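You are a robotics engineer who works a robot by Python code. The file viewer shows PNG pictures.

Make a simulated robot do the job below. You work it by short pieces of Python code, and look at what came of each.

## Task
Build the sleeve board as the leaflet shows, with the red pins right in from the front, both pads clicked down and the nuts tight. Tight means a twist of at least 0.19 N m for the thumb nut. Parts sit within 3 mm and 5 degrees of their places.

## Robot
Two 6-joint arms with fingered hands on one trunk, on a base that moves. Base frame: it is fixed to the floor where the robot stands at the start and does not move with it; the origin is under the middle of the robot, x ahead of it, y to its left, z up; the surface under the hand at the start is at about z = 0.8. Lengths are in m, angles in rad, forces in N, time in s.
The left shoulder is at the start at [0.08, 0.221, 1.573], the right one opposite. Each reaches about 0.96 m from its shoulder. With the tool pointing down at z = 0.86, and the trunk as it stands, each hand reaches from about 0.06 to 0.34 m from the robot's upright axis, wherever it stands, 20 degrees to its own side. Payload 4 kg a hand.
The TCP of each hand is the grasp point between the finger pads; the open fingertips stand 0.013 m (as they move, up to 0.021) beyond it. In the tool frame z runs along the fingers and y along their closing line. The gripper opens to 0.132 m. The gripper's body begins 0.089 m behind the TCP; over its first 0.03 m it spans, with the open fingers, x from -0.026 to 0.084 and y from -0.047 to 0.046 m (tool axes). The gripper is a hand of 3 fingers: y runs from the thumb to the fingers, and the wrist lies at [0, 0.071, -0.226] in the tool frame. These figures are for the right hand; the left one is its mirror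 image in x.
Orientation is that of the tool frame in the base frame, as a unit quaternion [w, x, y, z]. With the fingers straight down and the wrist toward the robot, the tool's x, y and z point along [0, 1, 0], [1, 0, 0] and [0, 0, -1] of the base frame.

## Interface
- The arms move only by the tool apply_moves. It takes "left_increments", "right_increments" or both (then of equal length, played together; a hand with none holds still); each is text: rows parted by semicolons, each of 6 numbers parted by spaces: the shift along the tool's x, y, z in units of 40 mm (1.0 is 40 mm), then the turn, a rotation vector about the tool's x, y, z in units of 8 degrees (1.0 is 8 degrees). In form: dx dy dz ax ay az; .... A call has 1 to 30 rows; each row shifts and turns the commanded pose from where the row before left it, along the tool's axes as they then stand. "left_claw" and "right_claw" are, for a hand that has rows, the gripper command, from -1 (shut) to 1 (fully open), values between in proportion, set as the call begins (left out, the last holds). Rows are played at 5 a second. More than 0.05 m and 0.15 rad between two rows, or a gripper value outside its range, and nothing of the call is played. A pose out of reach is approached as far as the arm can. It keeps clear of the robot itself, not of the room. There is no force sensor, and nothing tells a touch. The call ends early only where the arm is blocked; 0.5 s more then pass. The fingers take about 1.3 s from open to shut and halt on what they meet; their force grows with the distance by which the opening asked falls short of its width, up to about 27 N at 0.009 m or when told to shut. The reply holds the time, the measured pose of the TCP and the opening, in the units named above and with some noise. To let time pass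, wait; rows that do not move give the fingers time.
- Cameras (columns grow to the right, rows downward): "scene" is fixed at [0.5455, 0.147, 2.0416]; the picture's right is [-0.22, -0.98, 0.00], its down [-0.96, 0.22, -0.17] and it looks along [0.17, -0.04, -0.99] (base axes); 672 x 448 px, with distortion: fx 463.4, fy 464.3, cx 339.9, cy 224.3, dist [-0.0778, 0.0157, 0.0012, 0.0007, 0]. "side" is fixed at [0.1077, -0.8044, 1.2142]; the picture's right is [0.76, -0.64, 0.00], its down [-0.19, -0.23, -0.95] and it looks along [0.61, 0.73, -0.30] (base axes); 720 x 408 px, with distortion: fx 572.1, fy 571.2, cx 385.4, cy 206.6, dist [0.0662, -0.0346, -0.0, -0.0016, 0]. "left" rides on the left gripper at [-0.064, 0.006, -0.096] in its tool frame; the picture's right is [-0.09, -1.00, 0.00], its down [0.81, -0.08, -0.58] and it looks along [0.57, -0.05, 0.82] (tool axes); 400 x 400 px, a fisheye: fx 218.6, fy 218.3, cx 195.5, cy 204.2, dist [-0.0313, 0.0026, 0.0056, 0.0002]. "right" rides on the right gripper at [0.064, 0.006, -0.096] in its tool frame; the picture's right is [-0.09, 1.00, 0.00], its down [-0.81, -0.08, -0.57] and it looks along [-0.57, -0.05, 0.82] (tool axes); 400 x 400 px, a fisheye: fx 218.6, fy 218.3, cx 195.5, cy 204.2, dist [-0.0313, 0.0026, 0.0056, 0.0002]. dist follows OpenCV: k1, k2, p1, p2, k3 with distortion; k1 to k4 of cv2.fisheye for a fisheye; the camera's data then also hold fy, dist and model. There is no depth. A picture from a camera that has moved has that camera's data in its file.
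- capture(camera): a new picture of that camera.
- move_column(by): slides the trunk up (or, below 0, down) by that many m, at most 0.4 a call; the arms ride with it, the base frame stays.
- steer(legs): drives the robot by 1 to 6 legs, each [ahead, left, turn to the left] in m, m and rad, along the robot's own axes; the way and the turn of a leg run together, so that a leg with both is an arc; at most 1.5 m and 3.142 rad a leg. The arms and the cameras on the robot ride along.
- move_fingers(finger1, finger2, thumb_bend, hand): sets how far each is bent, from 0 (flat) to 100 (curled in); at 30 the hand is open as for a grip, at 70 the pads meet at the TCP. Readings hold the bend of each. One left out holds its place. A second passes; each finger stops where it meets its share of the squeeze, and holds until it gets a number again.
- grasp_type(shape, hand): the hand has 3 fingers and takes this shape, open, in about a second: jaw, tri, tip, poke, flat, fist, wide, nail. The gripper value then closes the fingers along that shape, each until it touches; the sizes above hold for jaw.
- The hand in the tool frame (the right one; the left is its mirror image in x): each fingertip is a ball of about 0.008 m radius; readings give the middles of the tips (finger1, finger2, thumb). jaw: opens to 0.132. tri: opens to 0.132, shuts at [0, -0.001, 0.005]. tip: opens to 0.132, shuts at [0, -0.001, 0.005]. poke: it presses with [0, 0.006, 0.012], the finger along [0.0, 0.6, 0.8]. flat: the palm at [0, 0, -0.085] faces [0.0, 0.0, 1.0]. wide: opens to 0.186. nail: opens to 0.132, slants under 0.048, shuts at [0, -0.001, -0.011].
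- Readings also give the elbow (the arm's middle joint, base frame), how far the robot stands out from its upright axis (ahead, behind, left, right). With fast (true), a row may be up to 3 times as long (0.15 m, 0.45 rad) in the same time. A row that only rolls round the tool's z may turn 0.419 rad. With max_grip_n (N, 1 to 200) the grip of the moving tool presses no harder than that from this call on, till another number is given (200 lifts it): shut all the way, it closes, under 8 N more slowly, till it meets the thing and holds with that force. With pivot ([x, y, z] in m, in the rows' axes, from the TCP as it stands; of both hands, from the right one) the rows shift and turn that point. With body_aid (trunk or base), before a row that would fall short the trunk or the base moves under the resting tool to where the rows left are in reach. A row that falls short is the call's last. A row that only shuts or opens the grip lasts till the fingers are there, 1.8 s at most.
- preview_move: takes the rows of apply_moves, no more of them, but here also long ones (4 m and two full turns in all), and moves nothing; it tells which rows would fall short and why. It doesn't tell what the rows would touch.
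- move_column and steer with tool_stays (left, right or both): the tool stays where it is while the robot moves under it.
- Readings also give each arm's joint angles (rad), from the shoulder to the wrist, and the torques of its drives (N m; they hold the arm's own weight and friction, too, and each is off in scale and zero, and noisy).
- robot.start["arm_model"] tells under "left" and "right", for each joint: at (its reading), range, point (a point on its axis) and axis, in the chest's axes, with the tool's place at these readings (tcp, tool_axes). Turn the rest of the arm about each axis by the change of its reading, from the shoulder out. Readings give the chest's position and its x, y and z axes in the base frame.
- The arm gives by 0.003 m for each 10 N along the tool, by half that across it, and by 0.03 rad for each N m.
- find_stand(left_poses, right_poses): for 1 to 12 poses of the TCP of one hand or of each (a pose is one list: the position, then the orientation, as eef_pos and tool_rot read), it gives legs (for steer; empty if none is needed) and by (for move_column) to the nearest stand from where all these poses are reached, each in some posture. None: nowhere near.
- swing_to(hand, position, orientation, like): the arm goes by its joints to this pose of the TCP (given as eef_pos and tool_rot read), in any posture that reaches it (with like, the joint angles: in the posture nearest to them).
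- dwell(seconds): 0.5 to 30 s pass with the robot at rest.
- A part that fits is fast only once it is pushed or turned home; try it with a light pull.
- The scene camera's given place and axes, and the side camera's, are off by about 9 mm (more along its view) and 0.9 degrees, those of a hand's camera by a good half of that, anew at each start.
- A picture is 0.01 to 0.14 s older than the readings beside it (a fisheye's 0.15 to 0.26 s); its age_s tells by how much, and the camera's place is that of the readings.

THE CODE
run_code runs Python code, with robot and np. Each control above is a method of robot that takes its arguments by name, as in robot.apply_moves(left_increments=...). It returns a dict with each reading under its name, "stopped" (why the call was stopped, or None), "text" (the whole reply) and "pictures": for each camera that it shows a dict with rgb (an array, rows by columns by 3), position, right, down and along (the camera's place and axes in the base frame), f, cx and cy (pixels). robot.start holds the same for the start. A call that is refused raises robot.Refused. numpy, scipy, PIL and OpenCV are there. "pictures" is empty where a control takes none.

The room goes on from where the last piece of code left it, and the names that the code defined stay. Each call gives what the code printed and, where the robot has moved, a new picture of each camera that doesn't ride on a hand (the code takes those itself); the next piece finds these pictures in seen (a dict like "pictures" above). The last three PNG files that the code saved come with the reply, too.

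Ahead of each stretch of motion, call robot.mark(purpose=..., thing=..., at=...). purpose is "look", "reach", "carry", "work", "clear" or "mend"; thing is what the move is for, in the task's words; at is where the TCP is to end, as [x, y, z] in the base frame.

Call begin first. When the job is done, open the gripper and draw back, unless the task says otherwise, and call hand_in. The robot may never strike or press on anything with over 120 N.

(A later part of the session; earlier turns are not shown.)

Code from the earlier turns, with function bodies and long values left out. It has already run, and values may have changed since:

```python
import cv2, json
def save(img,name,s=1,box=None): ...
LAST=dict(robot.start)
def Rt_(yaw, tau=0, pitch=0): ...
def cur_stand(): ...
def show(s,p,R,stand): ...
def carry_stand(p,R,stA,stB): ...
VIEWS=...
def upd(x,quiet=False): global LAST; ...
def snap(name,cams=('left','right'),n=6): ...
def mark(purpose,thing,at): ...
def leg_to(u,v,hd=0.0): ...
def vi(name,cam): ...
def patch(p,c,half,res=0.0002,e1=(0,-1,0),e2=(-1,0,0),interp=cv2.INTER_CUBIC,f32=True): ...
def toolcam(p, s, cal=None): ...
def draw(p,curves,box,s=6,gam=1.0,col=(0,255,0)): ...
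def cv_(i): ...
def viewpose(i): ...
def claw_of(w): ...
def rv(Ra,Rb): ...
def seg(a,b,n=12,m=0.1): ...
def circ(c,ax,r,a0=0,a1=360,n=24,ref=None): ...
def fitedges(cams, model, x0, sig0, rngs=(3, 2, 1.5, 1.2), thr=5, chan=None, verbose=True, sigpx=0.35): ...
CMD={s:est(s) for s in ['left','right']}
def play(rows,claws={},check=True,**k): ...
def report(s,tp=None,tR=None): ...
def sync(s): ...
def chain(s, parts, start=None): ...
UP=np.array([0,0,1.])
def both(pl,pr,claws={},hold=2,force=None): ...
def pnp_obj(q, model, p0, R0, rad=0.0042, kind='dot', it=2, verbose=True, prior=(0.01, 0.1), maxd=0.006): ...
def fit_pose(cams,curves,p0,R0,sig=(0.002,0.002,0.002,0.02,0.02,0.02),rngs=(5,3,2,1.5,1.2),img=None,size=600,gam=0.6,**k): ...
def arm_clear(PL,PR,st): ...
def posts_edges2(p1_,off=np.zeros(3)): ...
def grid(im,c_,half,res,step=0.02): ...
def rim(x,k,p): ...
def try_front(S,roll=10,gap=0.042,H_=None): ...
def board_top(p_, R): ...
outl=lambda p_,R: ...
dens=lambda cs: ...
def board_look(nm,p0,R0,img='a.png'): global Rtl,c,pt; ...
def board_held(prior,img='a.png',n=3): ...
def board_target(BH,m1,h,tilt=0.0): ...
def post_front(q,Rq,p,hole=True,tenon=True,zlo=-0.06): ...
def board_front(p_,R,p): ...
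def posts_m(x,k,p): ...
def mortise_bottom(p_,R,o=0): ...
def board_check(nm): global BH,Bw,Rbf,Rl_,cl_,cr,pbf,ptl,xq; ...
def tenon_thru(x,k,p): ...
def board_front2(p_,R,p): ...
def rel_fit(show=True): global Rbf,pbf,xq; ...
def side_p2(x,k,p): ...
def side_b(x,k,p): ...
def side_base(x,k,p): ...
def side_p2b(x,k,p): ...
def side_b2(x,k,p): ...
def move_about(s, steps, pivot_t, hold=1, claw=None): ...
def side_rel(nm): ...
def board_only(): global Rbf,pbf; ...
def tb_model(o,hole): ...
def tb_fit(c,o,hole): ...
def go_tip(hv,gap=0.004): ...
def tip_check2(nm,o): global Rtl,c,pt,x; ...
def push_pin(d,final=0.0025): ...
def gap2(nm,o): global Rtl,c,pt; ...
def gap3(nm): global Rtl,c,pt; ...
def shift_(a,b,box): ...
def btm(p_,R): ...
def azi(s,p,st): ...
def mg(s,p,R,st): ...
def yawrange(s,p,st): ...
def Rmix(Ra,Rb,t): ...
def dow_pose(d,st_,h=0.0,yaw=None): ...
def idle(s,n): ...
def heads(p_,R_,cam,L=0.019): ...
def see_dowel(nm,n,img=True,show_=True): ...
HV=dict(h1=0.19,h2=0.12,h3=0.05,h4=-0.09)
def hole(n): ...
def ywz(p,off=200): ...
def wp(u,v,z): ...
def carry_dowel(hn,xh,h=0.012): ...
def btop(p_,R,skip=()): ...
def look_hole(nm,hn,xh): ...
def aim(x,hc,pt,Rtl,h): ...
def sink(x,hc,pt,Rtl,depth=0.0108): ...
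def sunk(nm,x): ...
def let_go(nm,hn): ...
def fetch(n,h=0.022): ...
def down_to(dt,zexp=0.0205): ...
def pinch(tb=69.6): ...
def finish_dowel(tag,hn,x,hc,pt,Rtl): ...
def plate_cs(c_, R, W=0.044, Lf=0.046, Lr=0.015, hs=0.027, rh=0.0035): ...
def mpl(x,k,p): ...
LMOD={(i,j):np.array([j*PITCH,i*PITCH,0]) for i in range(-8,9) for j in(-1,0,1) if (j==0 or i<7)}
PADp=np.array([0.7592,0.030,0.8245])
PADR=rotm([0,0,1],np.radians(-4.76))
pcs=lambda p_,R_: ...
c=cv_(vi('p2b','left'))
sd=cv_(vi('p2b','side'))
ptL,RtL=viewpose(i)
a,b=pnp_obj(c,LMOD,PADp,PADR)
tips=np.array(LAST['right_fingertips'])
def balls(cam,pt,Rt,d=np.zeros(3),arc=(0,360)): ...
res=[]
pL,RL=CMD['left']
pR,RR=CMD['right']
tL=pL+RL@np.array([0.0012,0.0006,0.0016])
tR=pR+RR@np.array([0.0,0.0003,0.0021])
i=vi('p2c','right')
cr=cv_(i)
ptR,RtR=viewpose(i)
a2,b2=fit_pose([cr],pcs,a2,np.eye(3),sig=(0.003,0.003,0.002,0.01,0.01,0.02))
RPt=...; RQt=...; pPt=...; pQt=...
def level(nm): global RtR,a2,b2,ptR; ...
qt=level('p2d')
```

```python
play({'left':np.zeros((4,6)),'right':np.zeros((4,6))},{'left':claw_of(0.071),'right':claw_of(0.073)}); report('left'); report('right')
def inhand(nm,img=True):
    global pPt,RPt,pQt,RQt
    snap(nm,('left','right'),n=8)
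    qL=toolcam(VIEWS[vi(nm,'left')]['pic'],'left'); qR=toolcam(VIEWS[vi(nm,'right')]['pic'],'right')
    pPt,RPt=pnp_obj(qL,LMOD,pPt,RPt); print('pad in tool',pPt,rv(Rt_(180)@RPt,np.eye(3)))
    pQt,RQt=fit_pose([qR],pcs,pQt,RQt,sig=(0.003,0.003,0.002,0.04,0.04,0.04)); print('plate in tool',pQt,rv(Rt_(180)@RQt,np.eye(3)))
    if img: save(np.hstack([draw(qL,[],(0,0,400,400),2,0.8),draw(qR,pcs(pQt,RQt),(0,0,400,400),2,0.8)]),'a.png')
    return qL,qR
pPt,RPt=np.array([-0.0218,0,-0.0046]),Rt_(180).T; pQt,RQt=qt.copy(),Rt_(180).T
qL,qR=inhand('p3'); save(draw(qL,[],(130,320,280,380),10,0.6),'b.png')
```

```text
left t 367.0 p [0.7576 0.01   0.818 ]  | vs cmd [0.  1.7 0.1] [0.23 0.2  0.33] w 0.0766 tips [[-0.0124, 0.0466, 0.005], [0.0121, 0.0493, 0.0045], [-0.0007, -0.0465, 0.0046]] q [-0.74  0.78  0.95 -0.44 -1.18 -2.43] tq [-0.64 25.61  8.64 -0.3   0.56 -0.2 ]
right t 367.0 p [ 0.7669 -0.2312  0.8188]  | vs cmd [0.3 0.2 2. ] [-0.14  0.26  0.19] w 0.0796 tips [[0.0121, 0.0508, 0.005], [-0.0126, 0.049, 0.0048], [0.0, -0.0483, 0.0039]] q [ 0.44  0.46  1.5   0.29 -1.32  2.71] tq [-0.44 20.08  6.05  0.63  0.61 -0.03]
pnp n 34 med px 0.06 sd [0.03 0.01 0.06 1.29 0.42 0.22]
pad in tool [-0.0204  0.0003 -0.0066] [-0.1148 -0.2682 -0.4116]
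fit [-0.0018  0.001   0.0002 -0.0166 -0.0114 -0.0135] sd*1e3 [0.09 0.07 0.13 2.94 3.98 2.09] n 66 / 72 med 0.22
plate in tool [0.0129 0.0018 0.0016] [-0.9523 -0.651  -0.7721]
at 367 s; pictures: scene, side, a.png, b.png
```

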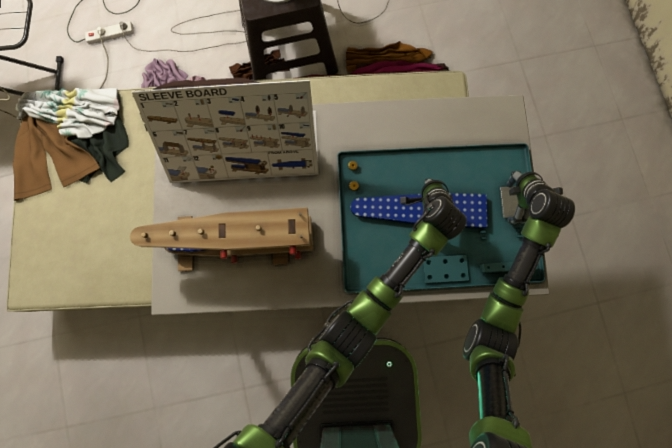

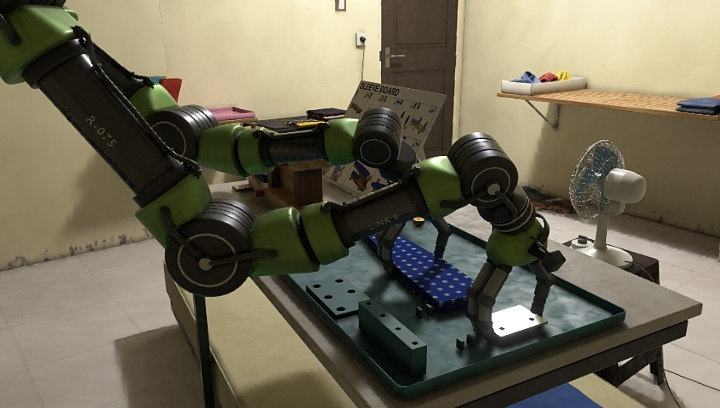

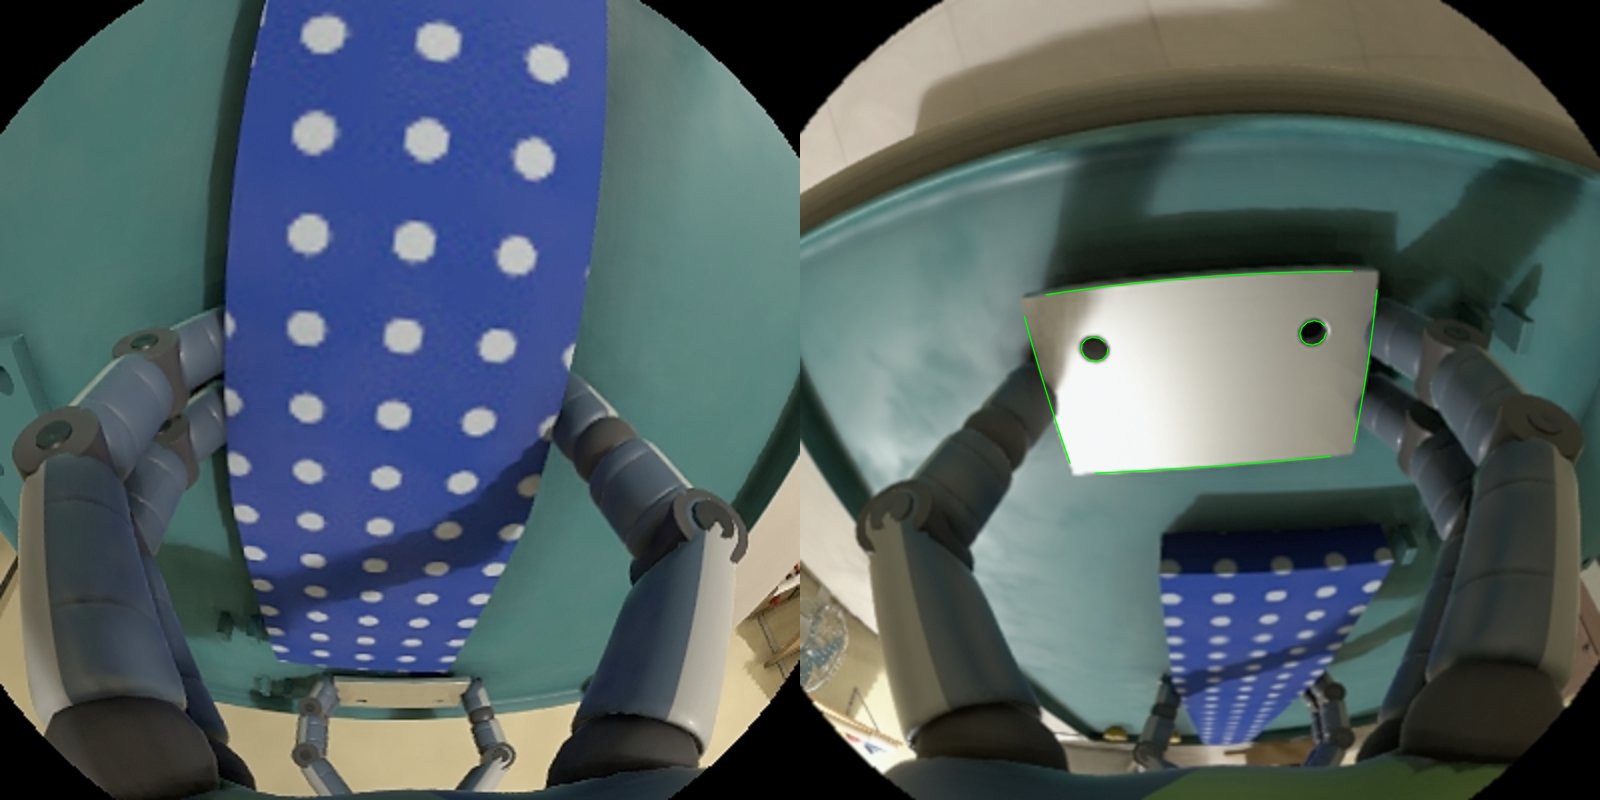

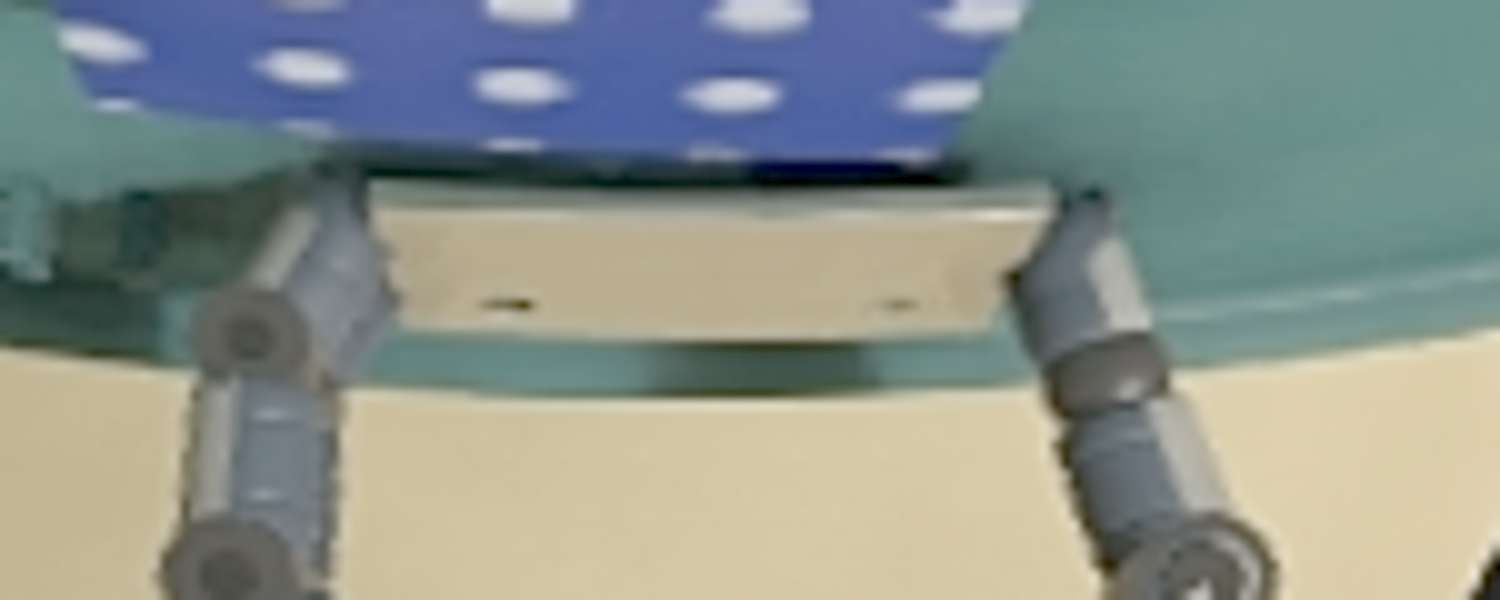

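```python
st=cur_stand(); S8=[0.17,0.74,0,st[3]]
hovL=(np.array([0.7045,0.555,1.018]),Rt_(180.9)); waitR=(np.array([0.775,0.268,0.90]),Rt_(200,-25))
show('left',*hovL,S8); show('right',*waitR,S8); print(arm_clear([hovL],[waitR],S8) if False else '')
cL=carry_stand(*hovL,S8,st); cR=carry_stand(*waitR,S8,st); print(cL[0],cR[0])
mark('carry','long pad and plate',hovL[0])
pL,RL=CMD['left']; pR,RR=CMD['right']
both([([(pL+UP*0.022,RL)],dict(n=3,ease=0))],[([(pR+UP*0.022,RR)],dict(n=3,ease=0))],hold=1)
qL,qR=inhand('p4')
```

```text
left [0.7045 0.555  1.018 ] [-0.81  0.78  1.56 -0.5  -1.79 -2.57] m 0.21 B m 0.21 elb [0.45 0.75 1.03]
right [0.775 0.268 0.9  ] [ 0.63  0.74  1.18  0.81 -1.73  2.54] m 0.28 B m 0.28 elb [0.47 0.35 1.02]

[0.6729 0.0331 1.018 ] [ 0.7416 -0.2544  0.9   ]
left t 368.3 p [0.7583 0.0075 0.8401] err mm [ 0.7 -0.8  0.2] deg [0.16 0.12 0.29] | vs cmd [ 0.7 -0.8  0.2] [0.16 0.12 0.29] w 0.0766 tips [[-0.0124, 0.0466, 0.005], [0.0121, 0.0493, 0.0045], [-0.0007, -0.0465, 0.0046]] q [-0.74  0.78  1.   -0.43 -1.24 -2.45] tq [-0.51 26.49  9.29 -0.16  0.39 -0.32]
right t 368.3 p [ 0.7662 -0.2309  0.8386] err mm [-0.4  0.5 -0.2] deg [-0.11  0.13  0.15] | vs cmd [-0.4  0.5 -0.2] [-0.11  0.13  0.15] w 0.0796 tips [[0.0121, 0.0508, 0.005], [-0.0126, 0.049, 0.0048], [0.0, -0.0483, 0.0039]] q [ 0.44  0.48  1.54  0.29 -1.38  2.72] tq [-0.17 21.32  6.45  0.6   0.52 -0.02]
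pnp n 34 med px 0.06 sd [0.03 0.01 0.06 1.32 0.43 0.22]
pad in tool [-0.0203  0.0002 -0.0065] [-0.0975 -0.3376 -0.3808]
fit [ 0.      0.0001 -0.0001  0.0035  0.0008 -0.001 ] sd*1e3 [0.09 0.07 0.13 2.87 4.16 2.17] n 67 / 72 med 0.23
plate in tool [0.0128 0.0018 0.0018] [-0.7533 -0.6068 -0.8302]
at 368 s; pictures: scene, side, a.png
```

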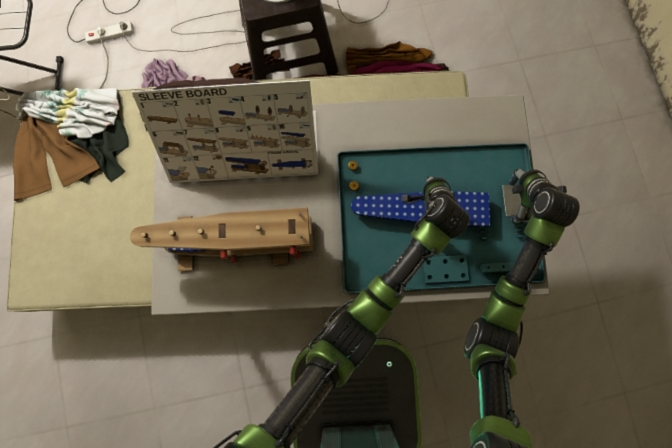

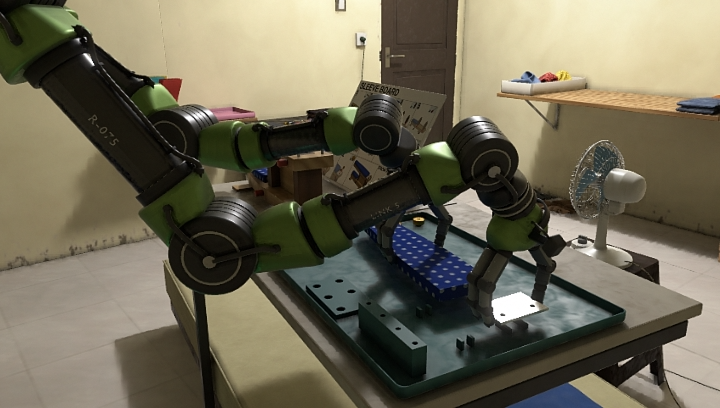

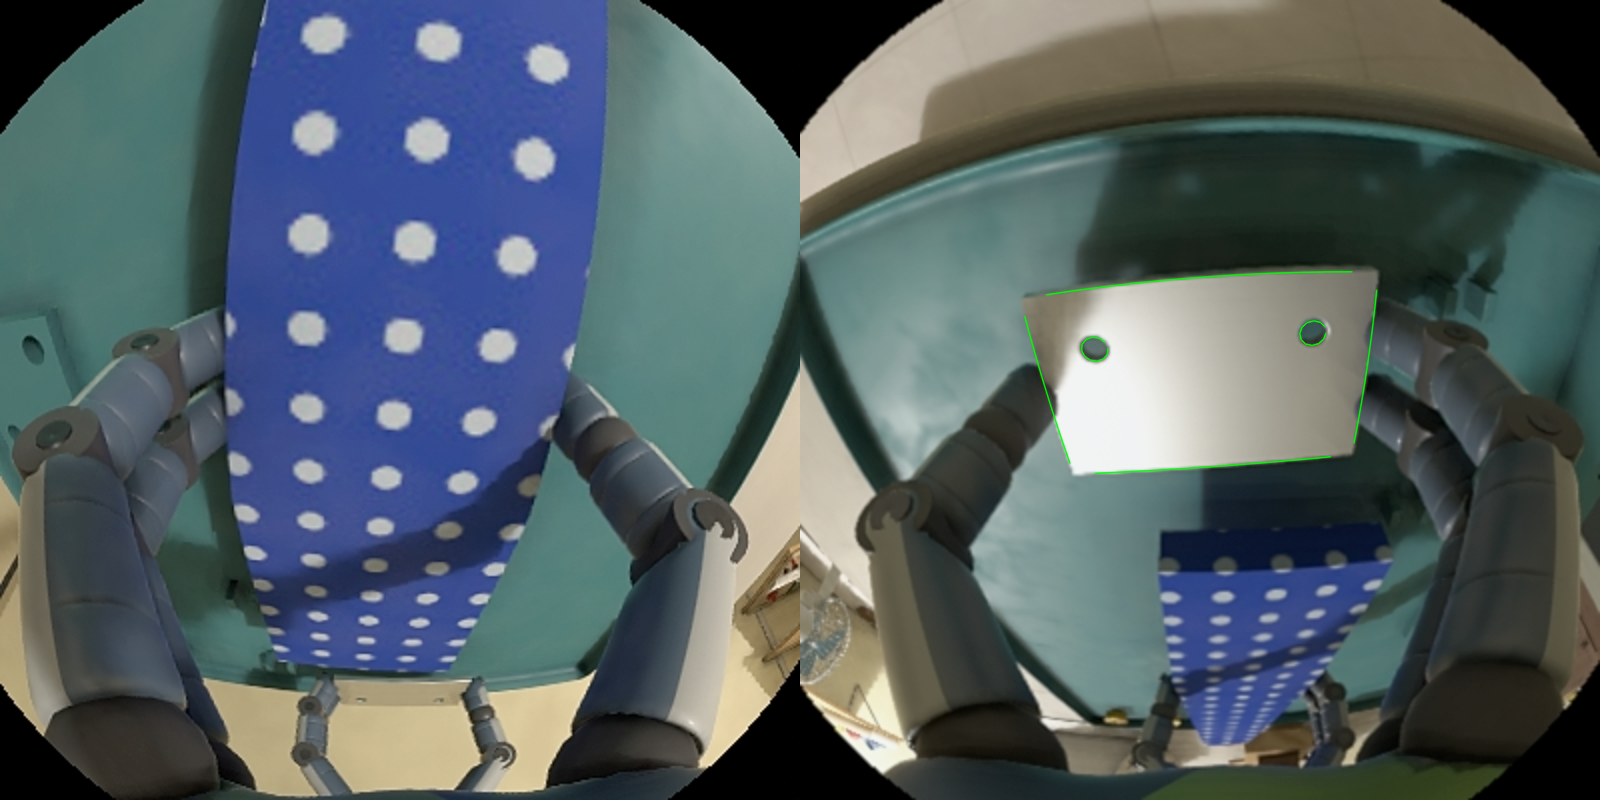

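```python
pL,RL=CMD['left']; pR,RR=CMD['right']
partsL=[([(pL+np.array([-0.025,0.008,0.08]),Rmix(RL,cL[1],0.4)),cL],dict(n=9,ease=2))]
partsR=[([(pR+np.array([-0.008,-0.006,0.03]),Rmix(RR,cR[1],0.3)),cR],dict(n=9,ease=2))]
_,PPL=chain('left',partsL); _,PPR=chain('right',partsR); print(arm_clear(PPL,PPR,st).round(2))
both(partsL,partsR,hold=1)
qL,qR=inhand('p5'); save(draw(qR,[],(100,250,320,400),7,0.5),'b.png')
print(leg_to(0.17-0.004,0.738))
```

```text
[0.12 0.13 0.15 0.16 0.17 0.17 0.16 0.16 0.16]
left t 370.5 p [0.6727 0.0336 1.0192] err mm [-0.2  0.6  1.2] deg [ 0.09 -0.14  0.06] | vs cmd [-0.2  0.6  1.2] [ 0.09 -0.14  0.06] w 0.0766 tips [[-0.0124, 0.0466, 0.005], [0.0121, 0.0493, 0.0045], [-0.0007, -0.0465, 0.0046]] q [-0.82  0.78  1.58 -0.52 -1.81 -2.58] tq [-0.8  25.39  6.52 -0.41  0.52 -0.24]
right t 370.5 p [ 0.7421 -0.2533  0.9022] err mm [0.5 1.  2.2] deg [ 0.08 -0.17 -0.22] | vs cmd [0.5 1.  2.2] [ 0.08 -0.17 -0.22] w 0.0795 tips [[0.0121, 0.0508, 0.005], [-0.0126, 0.049, 0.0048], [0.0, -0.0483, 0.0039]] q [ 0.64  0.74  1.21  0.81 -1.74  2.55] tq [ 0.27 24.79  6.12  1.12  0.18  0.04]
pnp n 34 med px 0.07 sd [0.03 0.02 0.06 1.35 0.44 0.22]
pad in tool [-0.0202  0.0002 -0.0065] [-0.0532 -0.342  -0.318 ]
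fit [ 0.0003 -0.0003  0.0001  0.002   0.0072  0.004 ] sd*1e3 [0.09 0.08 0.13 3.04 4.43 2.32] n 65 / 72 med 0.26
plate in tool [0.0131 0.0016 0.0016] [-0.6343 -0.194  -0.6042]
[0.026425676452532184, 0.5158657707078269, 0.006467074800567046]
at 371 s; pictures: scene, side, a.png, b.png
```

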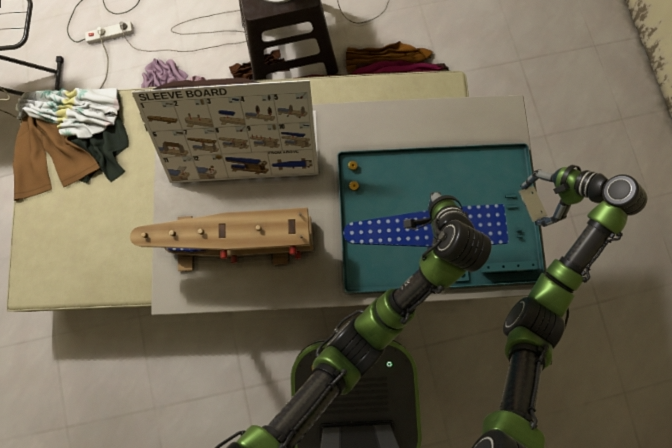

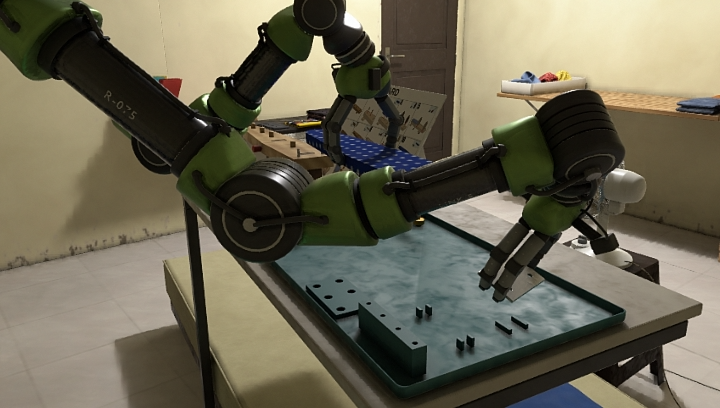

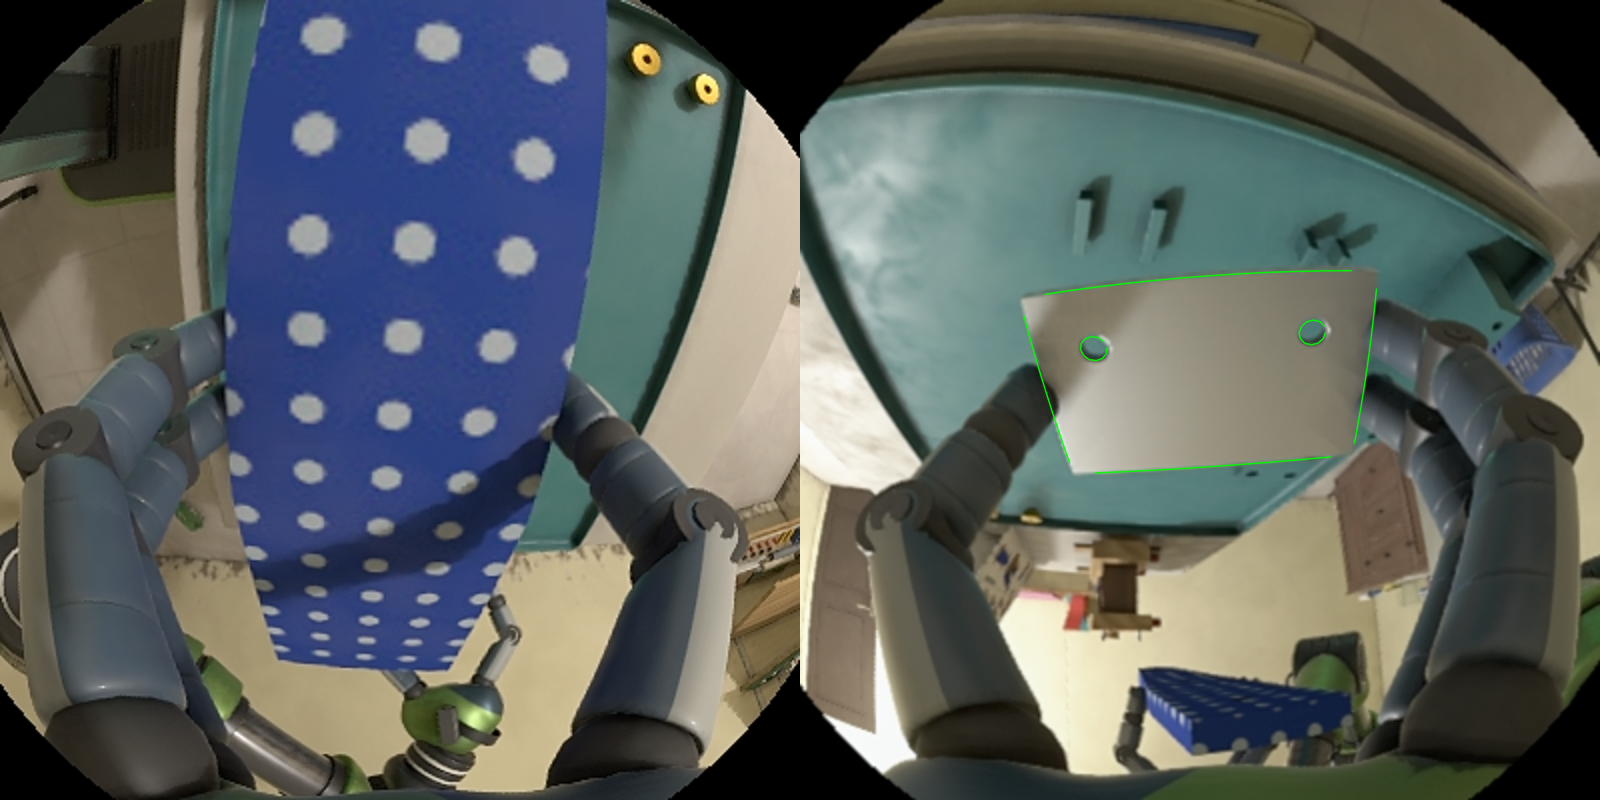

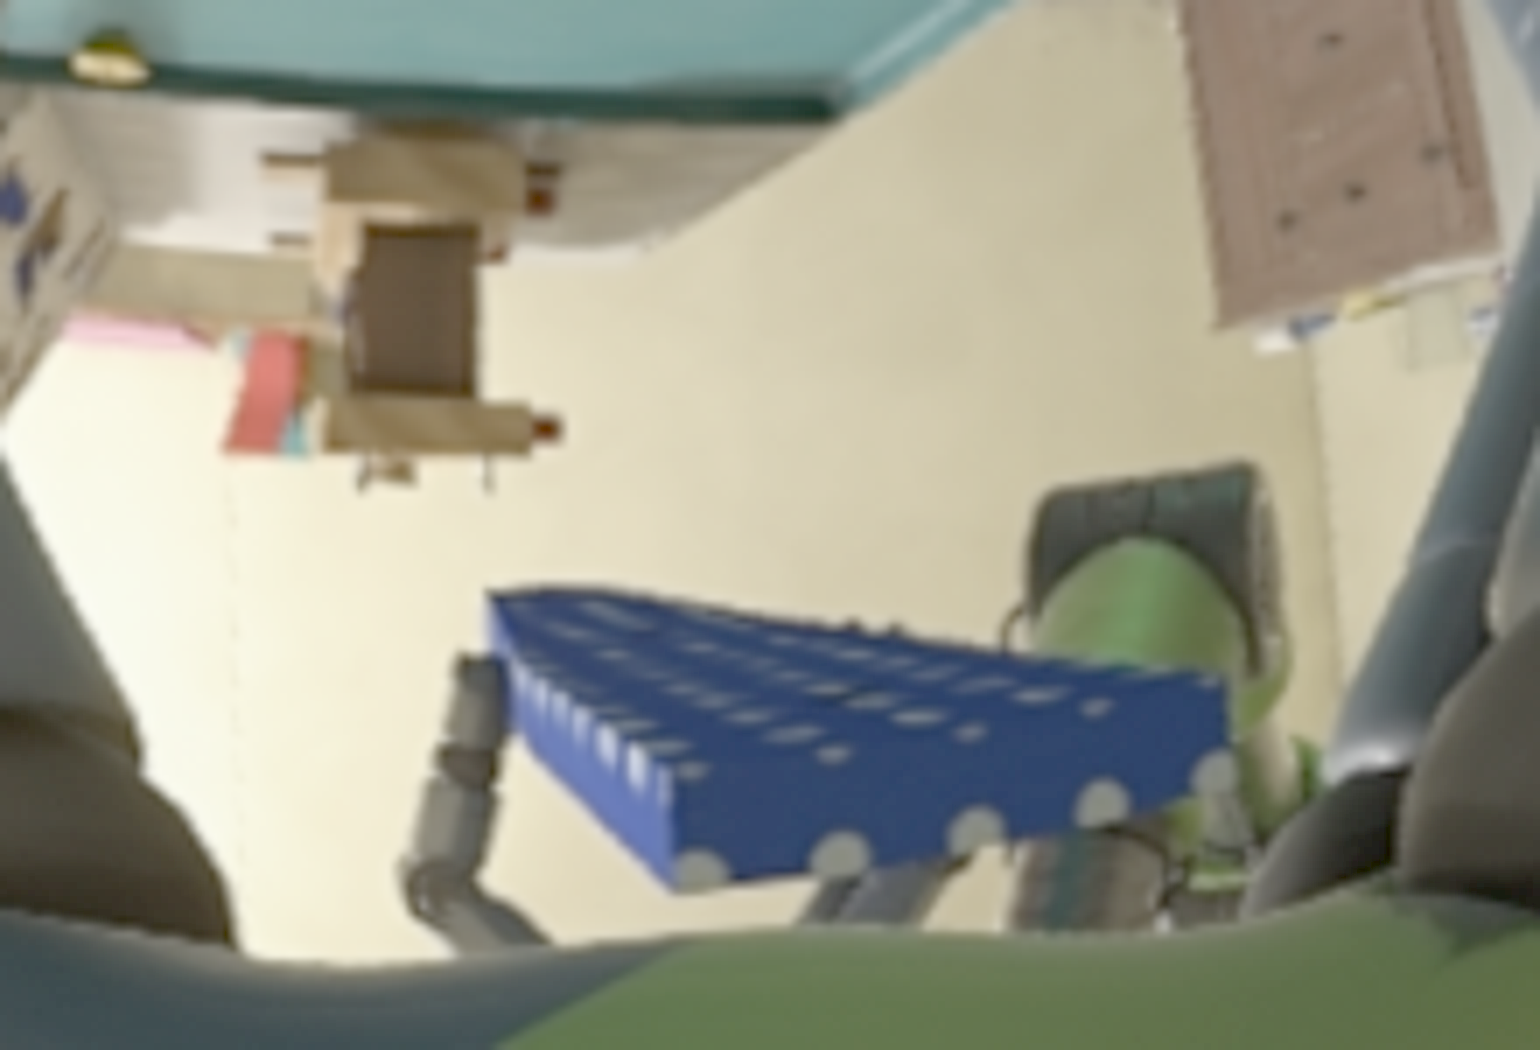

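```python
snap('p5b',('left','right'),n=25)
i=vi('p5b','left'); ptL,RtL=viewpose(i); cr=cv_(vi('p5b','right'))
PADp=ptL+RtL@pPt; PADR=RtL@RPt
def pad_edges(p_,R):
    f=lambda a,b,z=0:p_+R@np.array([a,b,z]); T=-0.02
    return [seg(f(-0.045,-0.185),f(0.045,-0.185),20,0.05),seg(f(0.045,-0.185),f(0.045,-0.06),12,0.05),seg(f(-0.045,-0.185,T),f(-0.045,-0.185,0),6,0.15),
            seg(f(-0.045,-0.185,T),f(-0.045,-0.06,T),14,0.05),seg(f(-0.0413,-0.01,T),f(-0.026,0.15,T),14,0.0),seg(f(0.025,0.162,T),f(0.025,0.162,0),5,0.1),seg(f(0.045,-0.185,T),f(0.045,-0.185,0),6,0.15)]
bluech=lambda im:im[...,2]-0.5*im[...,0]-0.5*im[...,1]
p2,R2=fit_pose([cr],pad_edges,PADp,PADR,sig=(0.0015,0.0015,0.0015,0.004,0.004,0.004),rngs=(3,2,1.5,1.2),thr=2); print((p2-PADp)*1000,rv(R2,PADR))
hs=[circ(p2+R2@np.array([0,y_-0.045,-0.02]),R2[:,2],0.0065) for y_ in HV.values()]
a=draw(cr,pad_edges(p2,R2)+hs,(160,325,285,385),12,0.55); b=draw(cr,[],(160,325,285,385),12,0.55)
save(np.vstack([a,b]),'a.png')
c0=p2+R2@np.array([0,-0.09,-0.02]); im,X,uv=patch(cr,c0,(0.11,0.05),0.0002,e1=-R2[:,1],e2=-R2[:,0]); im=(255*np.clip(im/160,0,1)**0.7).astype(np.uint8); im=np.ascontiguousarray(im)
for y_ in(-0.135,-0.14): cv2.circle(im,(int((0.11-(y_+0.09))/0.0002),250),32,(0,255,0) if y_==-0.135 else (255,0,0),1)
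save(im,'b.png')
```

```text
fit [-0.0006  0.002   0.0016  0.003   0.0027  0.0019] sd*1e3 [0.25 0.47 0.2  1.07 2.49 1.18] n 77 / 77 med 0.11
[-0.5881  1.9925  1.5963] [0.1677 0.1563 0.1084]
at 371 s; pictures: a.png, b.png
```

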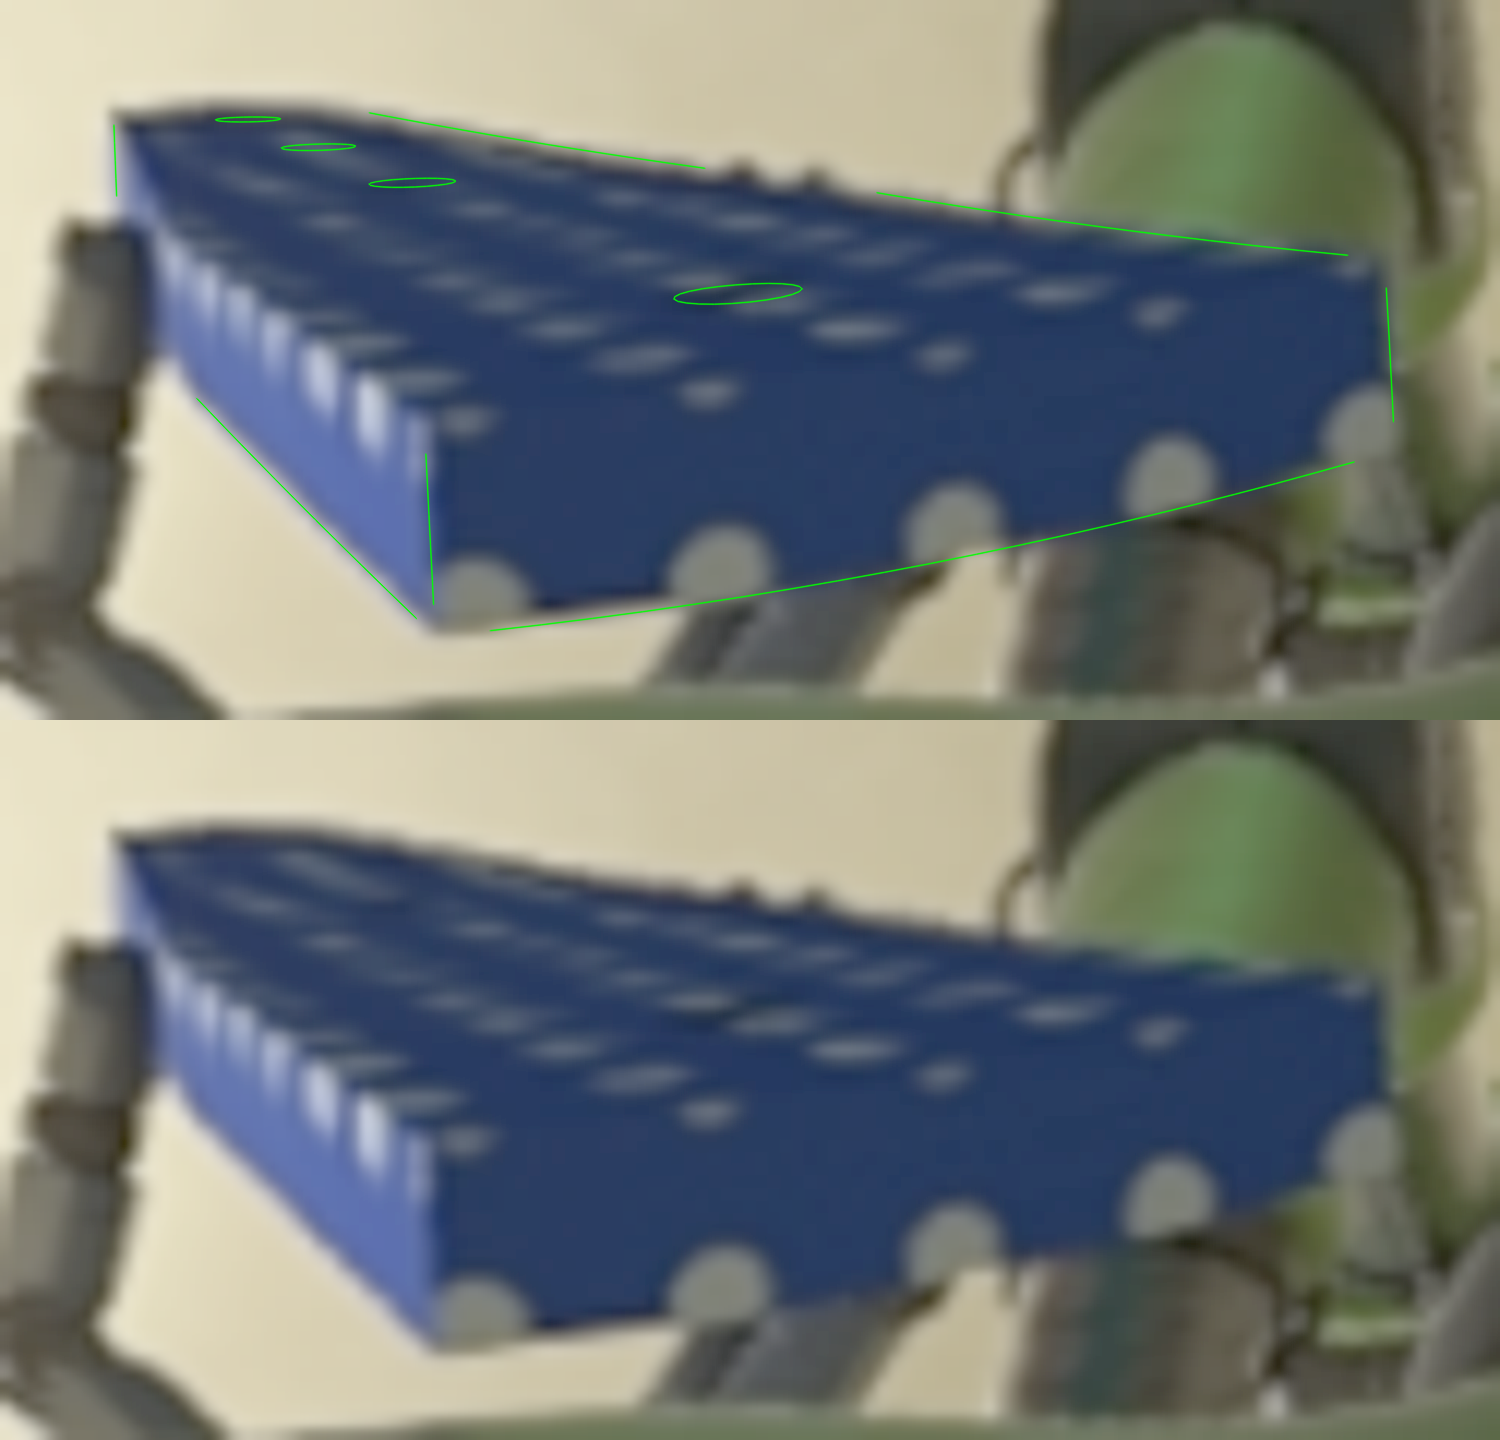

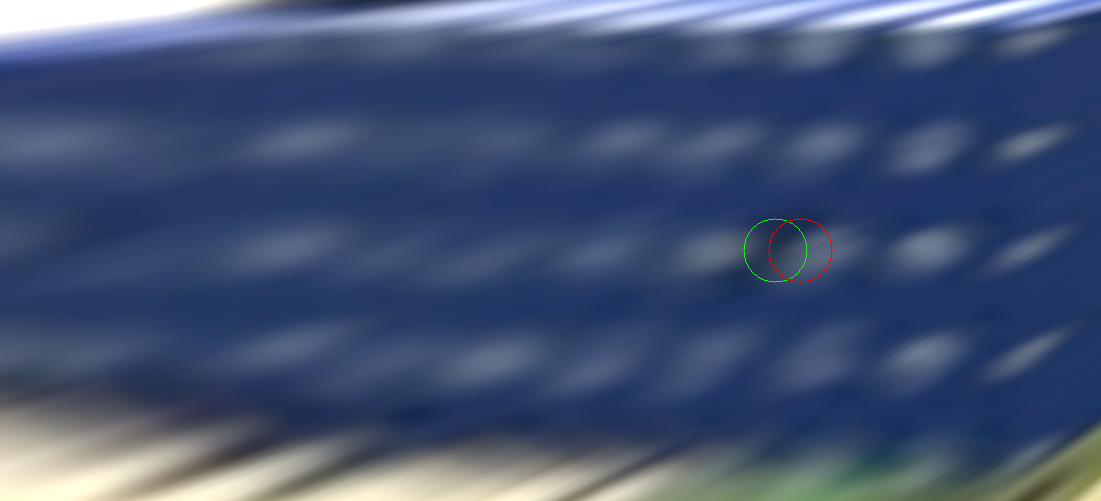

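```python
mark('carry','long pad',hovL[0])
upd(robot.steer(legs=[leg_to(0.17-0.004,0.738)]))
sync('left'); sync('right'); st=cur_stand(); print(st); report('left',*hovL); report('right',*waitR)
qL,qR=inhand('p6'); snap('p6f',('scene','side'),n=10)
save(draw(qR,[],(100,230,320,390),7,0.6),'b.png')
```

```text
sync left [ 28.8 510.7   0. ] [-0.09 -0.05  0.32]
sync right [ 30.7 510.8   0.8] [-0.03 -0.25 -0.01]
[np.float64(0.16923524918149904), np.float64(0.7292665907845195), np.float64(-0.0004670748005670411), np.float64(1.2694)]
left t 373.9 p [0.7021 0.5441 1.0179] err mm [ -2.4 -10.9  -0.1] deg [-0.11 -0.01 -0.07] | vs cmd [ 0.4  0.3 -0.2] [-0.03  0.04 -0.02] w 0.0766 tips [[-0.0124, 0.0466, 0.005], [0.0121, 0.0493, 0.0045], [-0.0007, -0.0465, 0.0046]] q [-0.81  0.78  1.58 -0.51 -1.81 -2.57] tq [-1.21 25.48  7.07 -0.25  0.54 -0.19]
right t 373.9 p [0.7721 0.2567 0.9018] err mm [ -2.9 -11.3   1.8] deg [ 0.03 -0.23 -0.43] | vs cmd [-0.2  0.3  0.9] [ 0.06  0.02 -0.05] w 0.0795 tips [[0.0121, 0.0508, 0.005], [-0.0126, 0.049, 0.0048], [0.0, -0.0483, 0.0039]] q [ 0.64  0.74  1.22  0.81 -1.74  2.55] tq [ 0.26 24.4   5.87  1.03  0.3  -0.01]
pnp n 34 med px 0.07 sd [0.03 0.02 0.06 1.38 0.43 0.22]
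pad in tool [-0.0202  0.0002 -0.0065] [-0.0103 -0.3585 -0.3076]
fit [-0.0001 -0.0009 -0.0003  0.0229  0.0011 -0.0015] sd*1e3 [0.1  0.07 0.14 3.2  4.35 2.28] n 58 / 72 med 0.13
plate in tool [0.014  0.0016 0.0019] [ 0.6796 -0.1364 -0.6863]
at 374 s; pictures: scene, side, a.png, b.png
```

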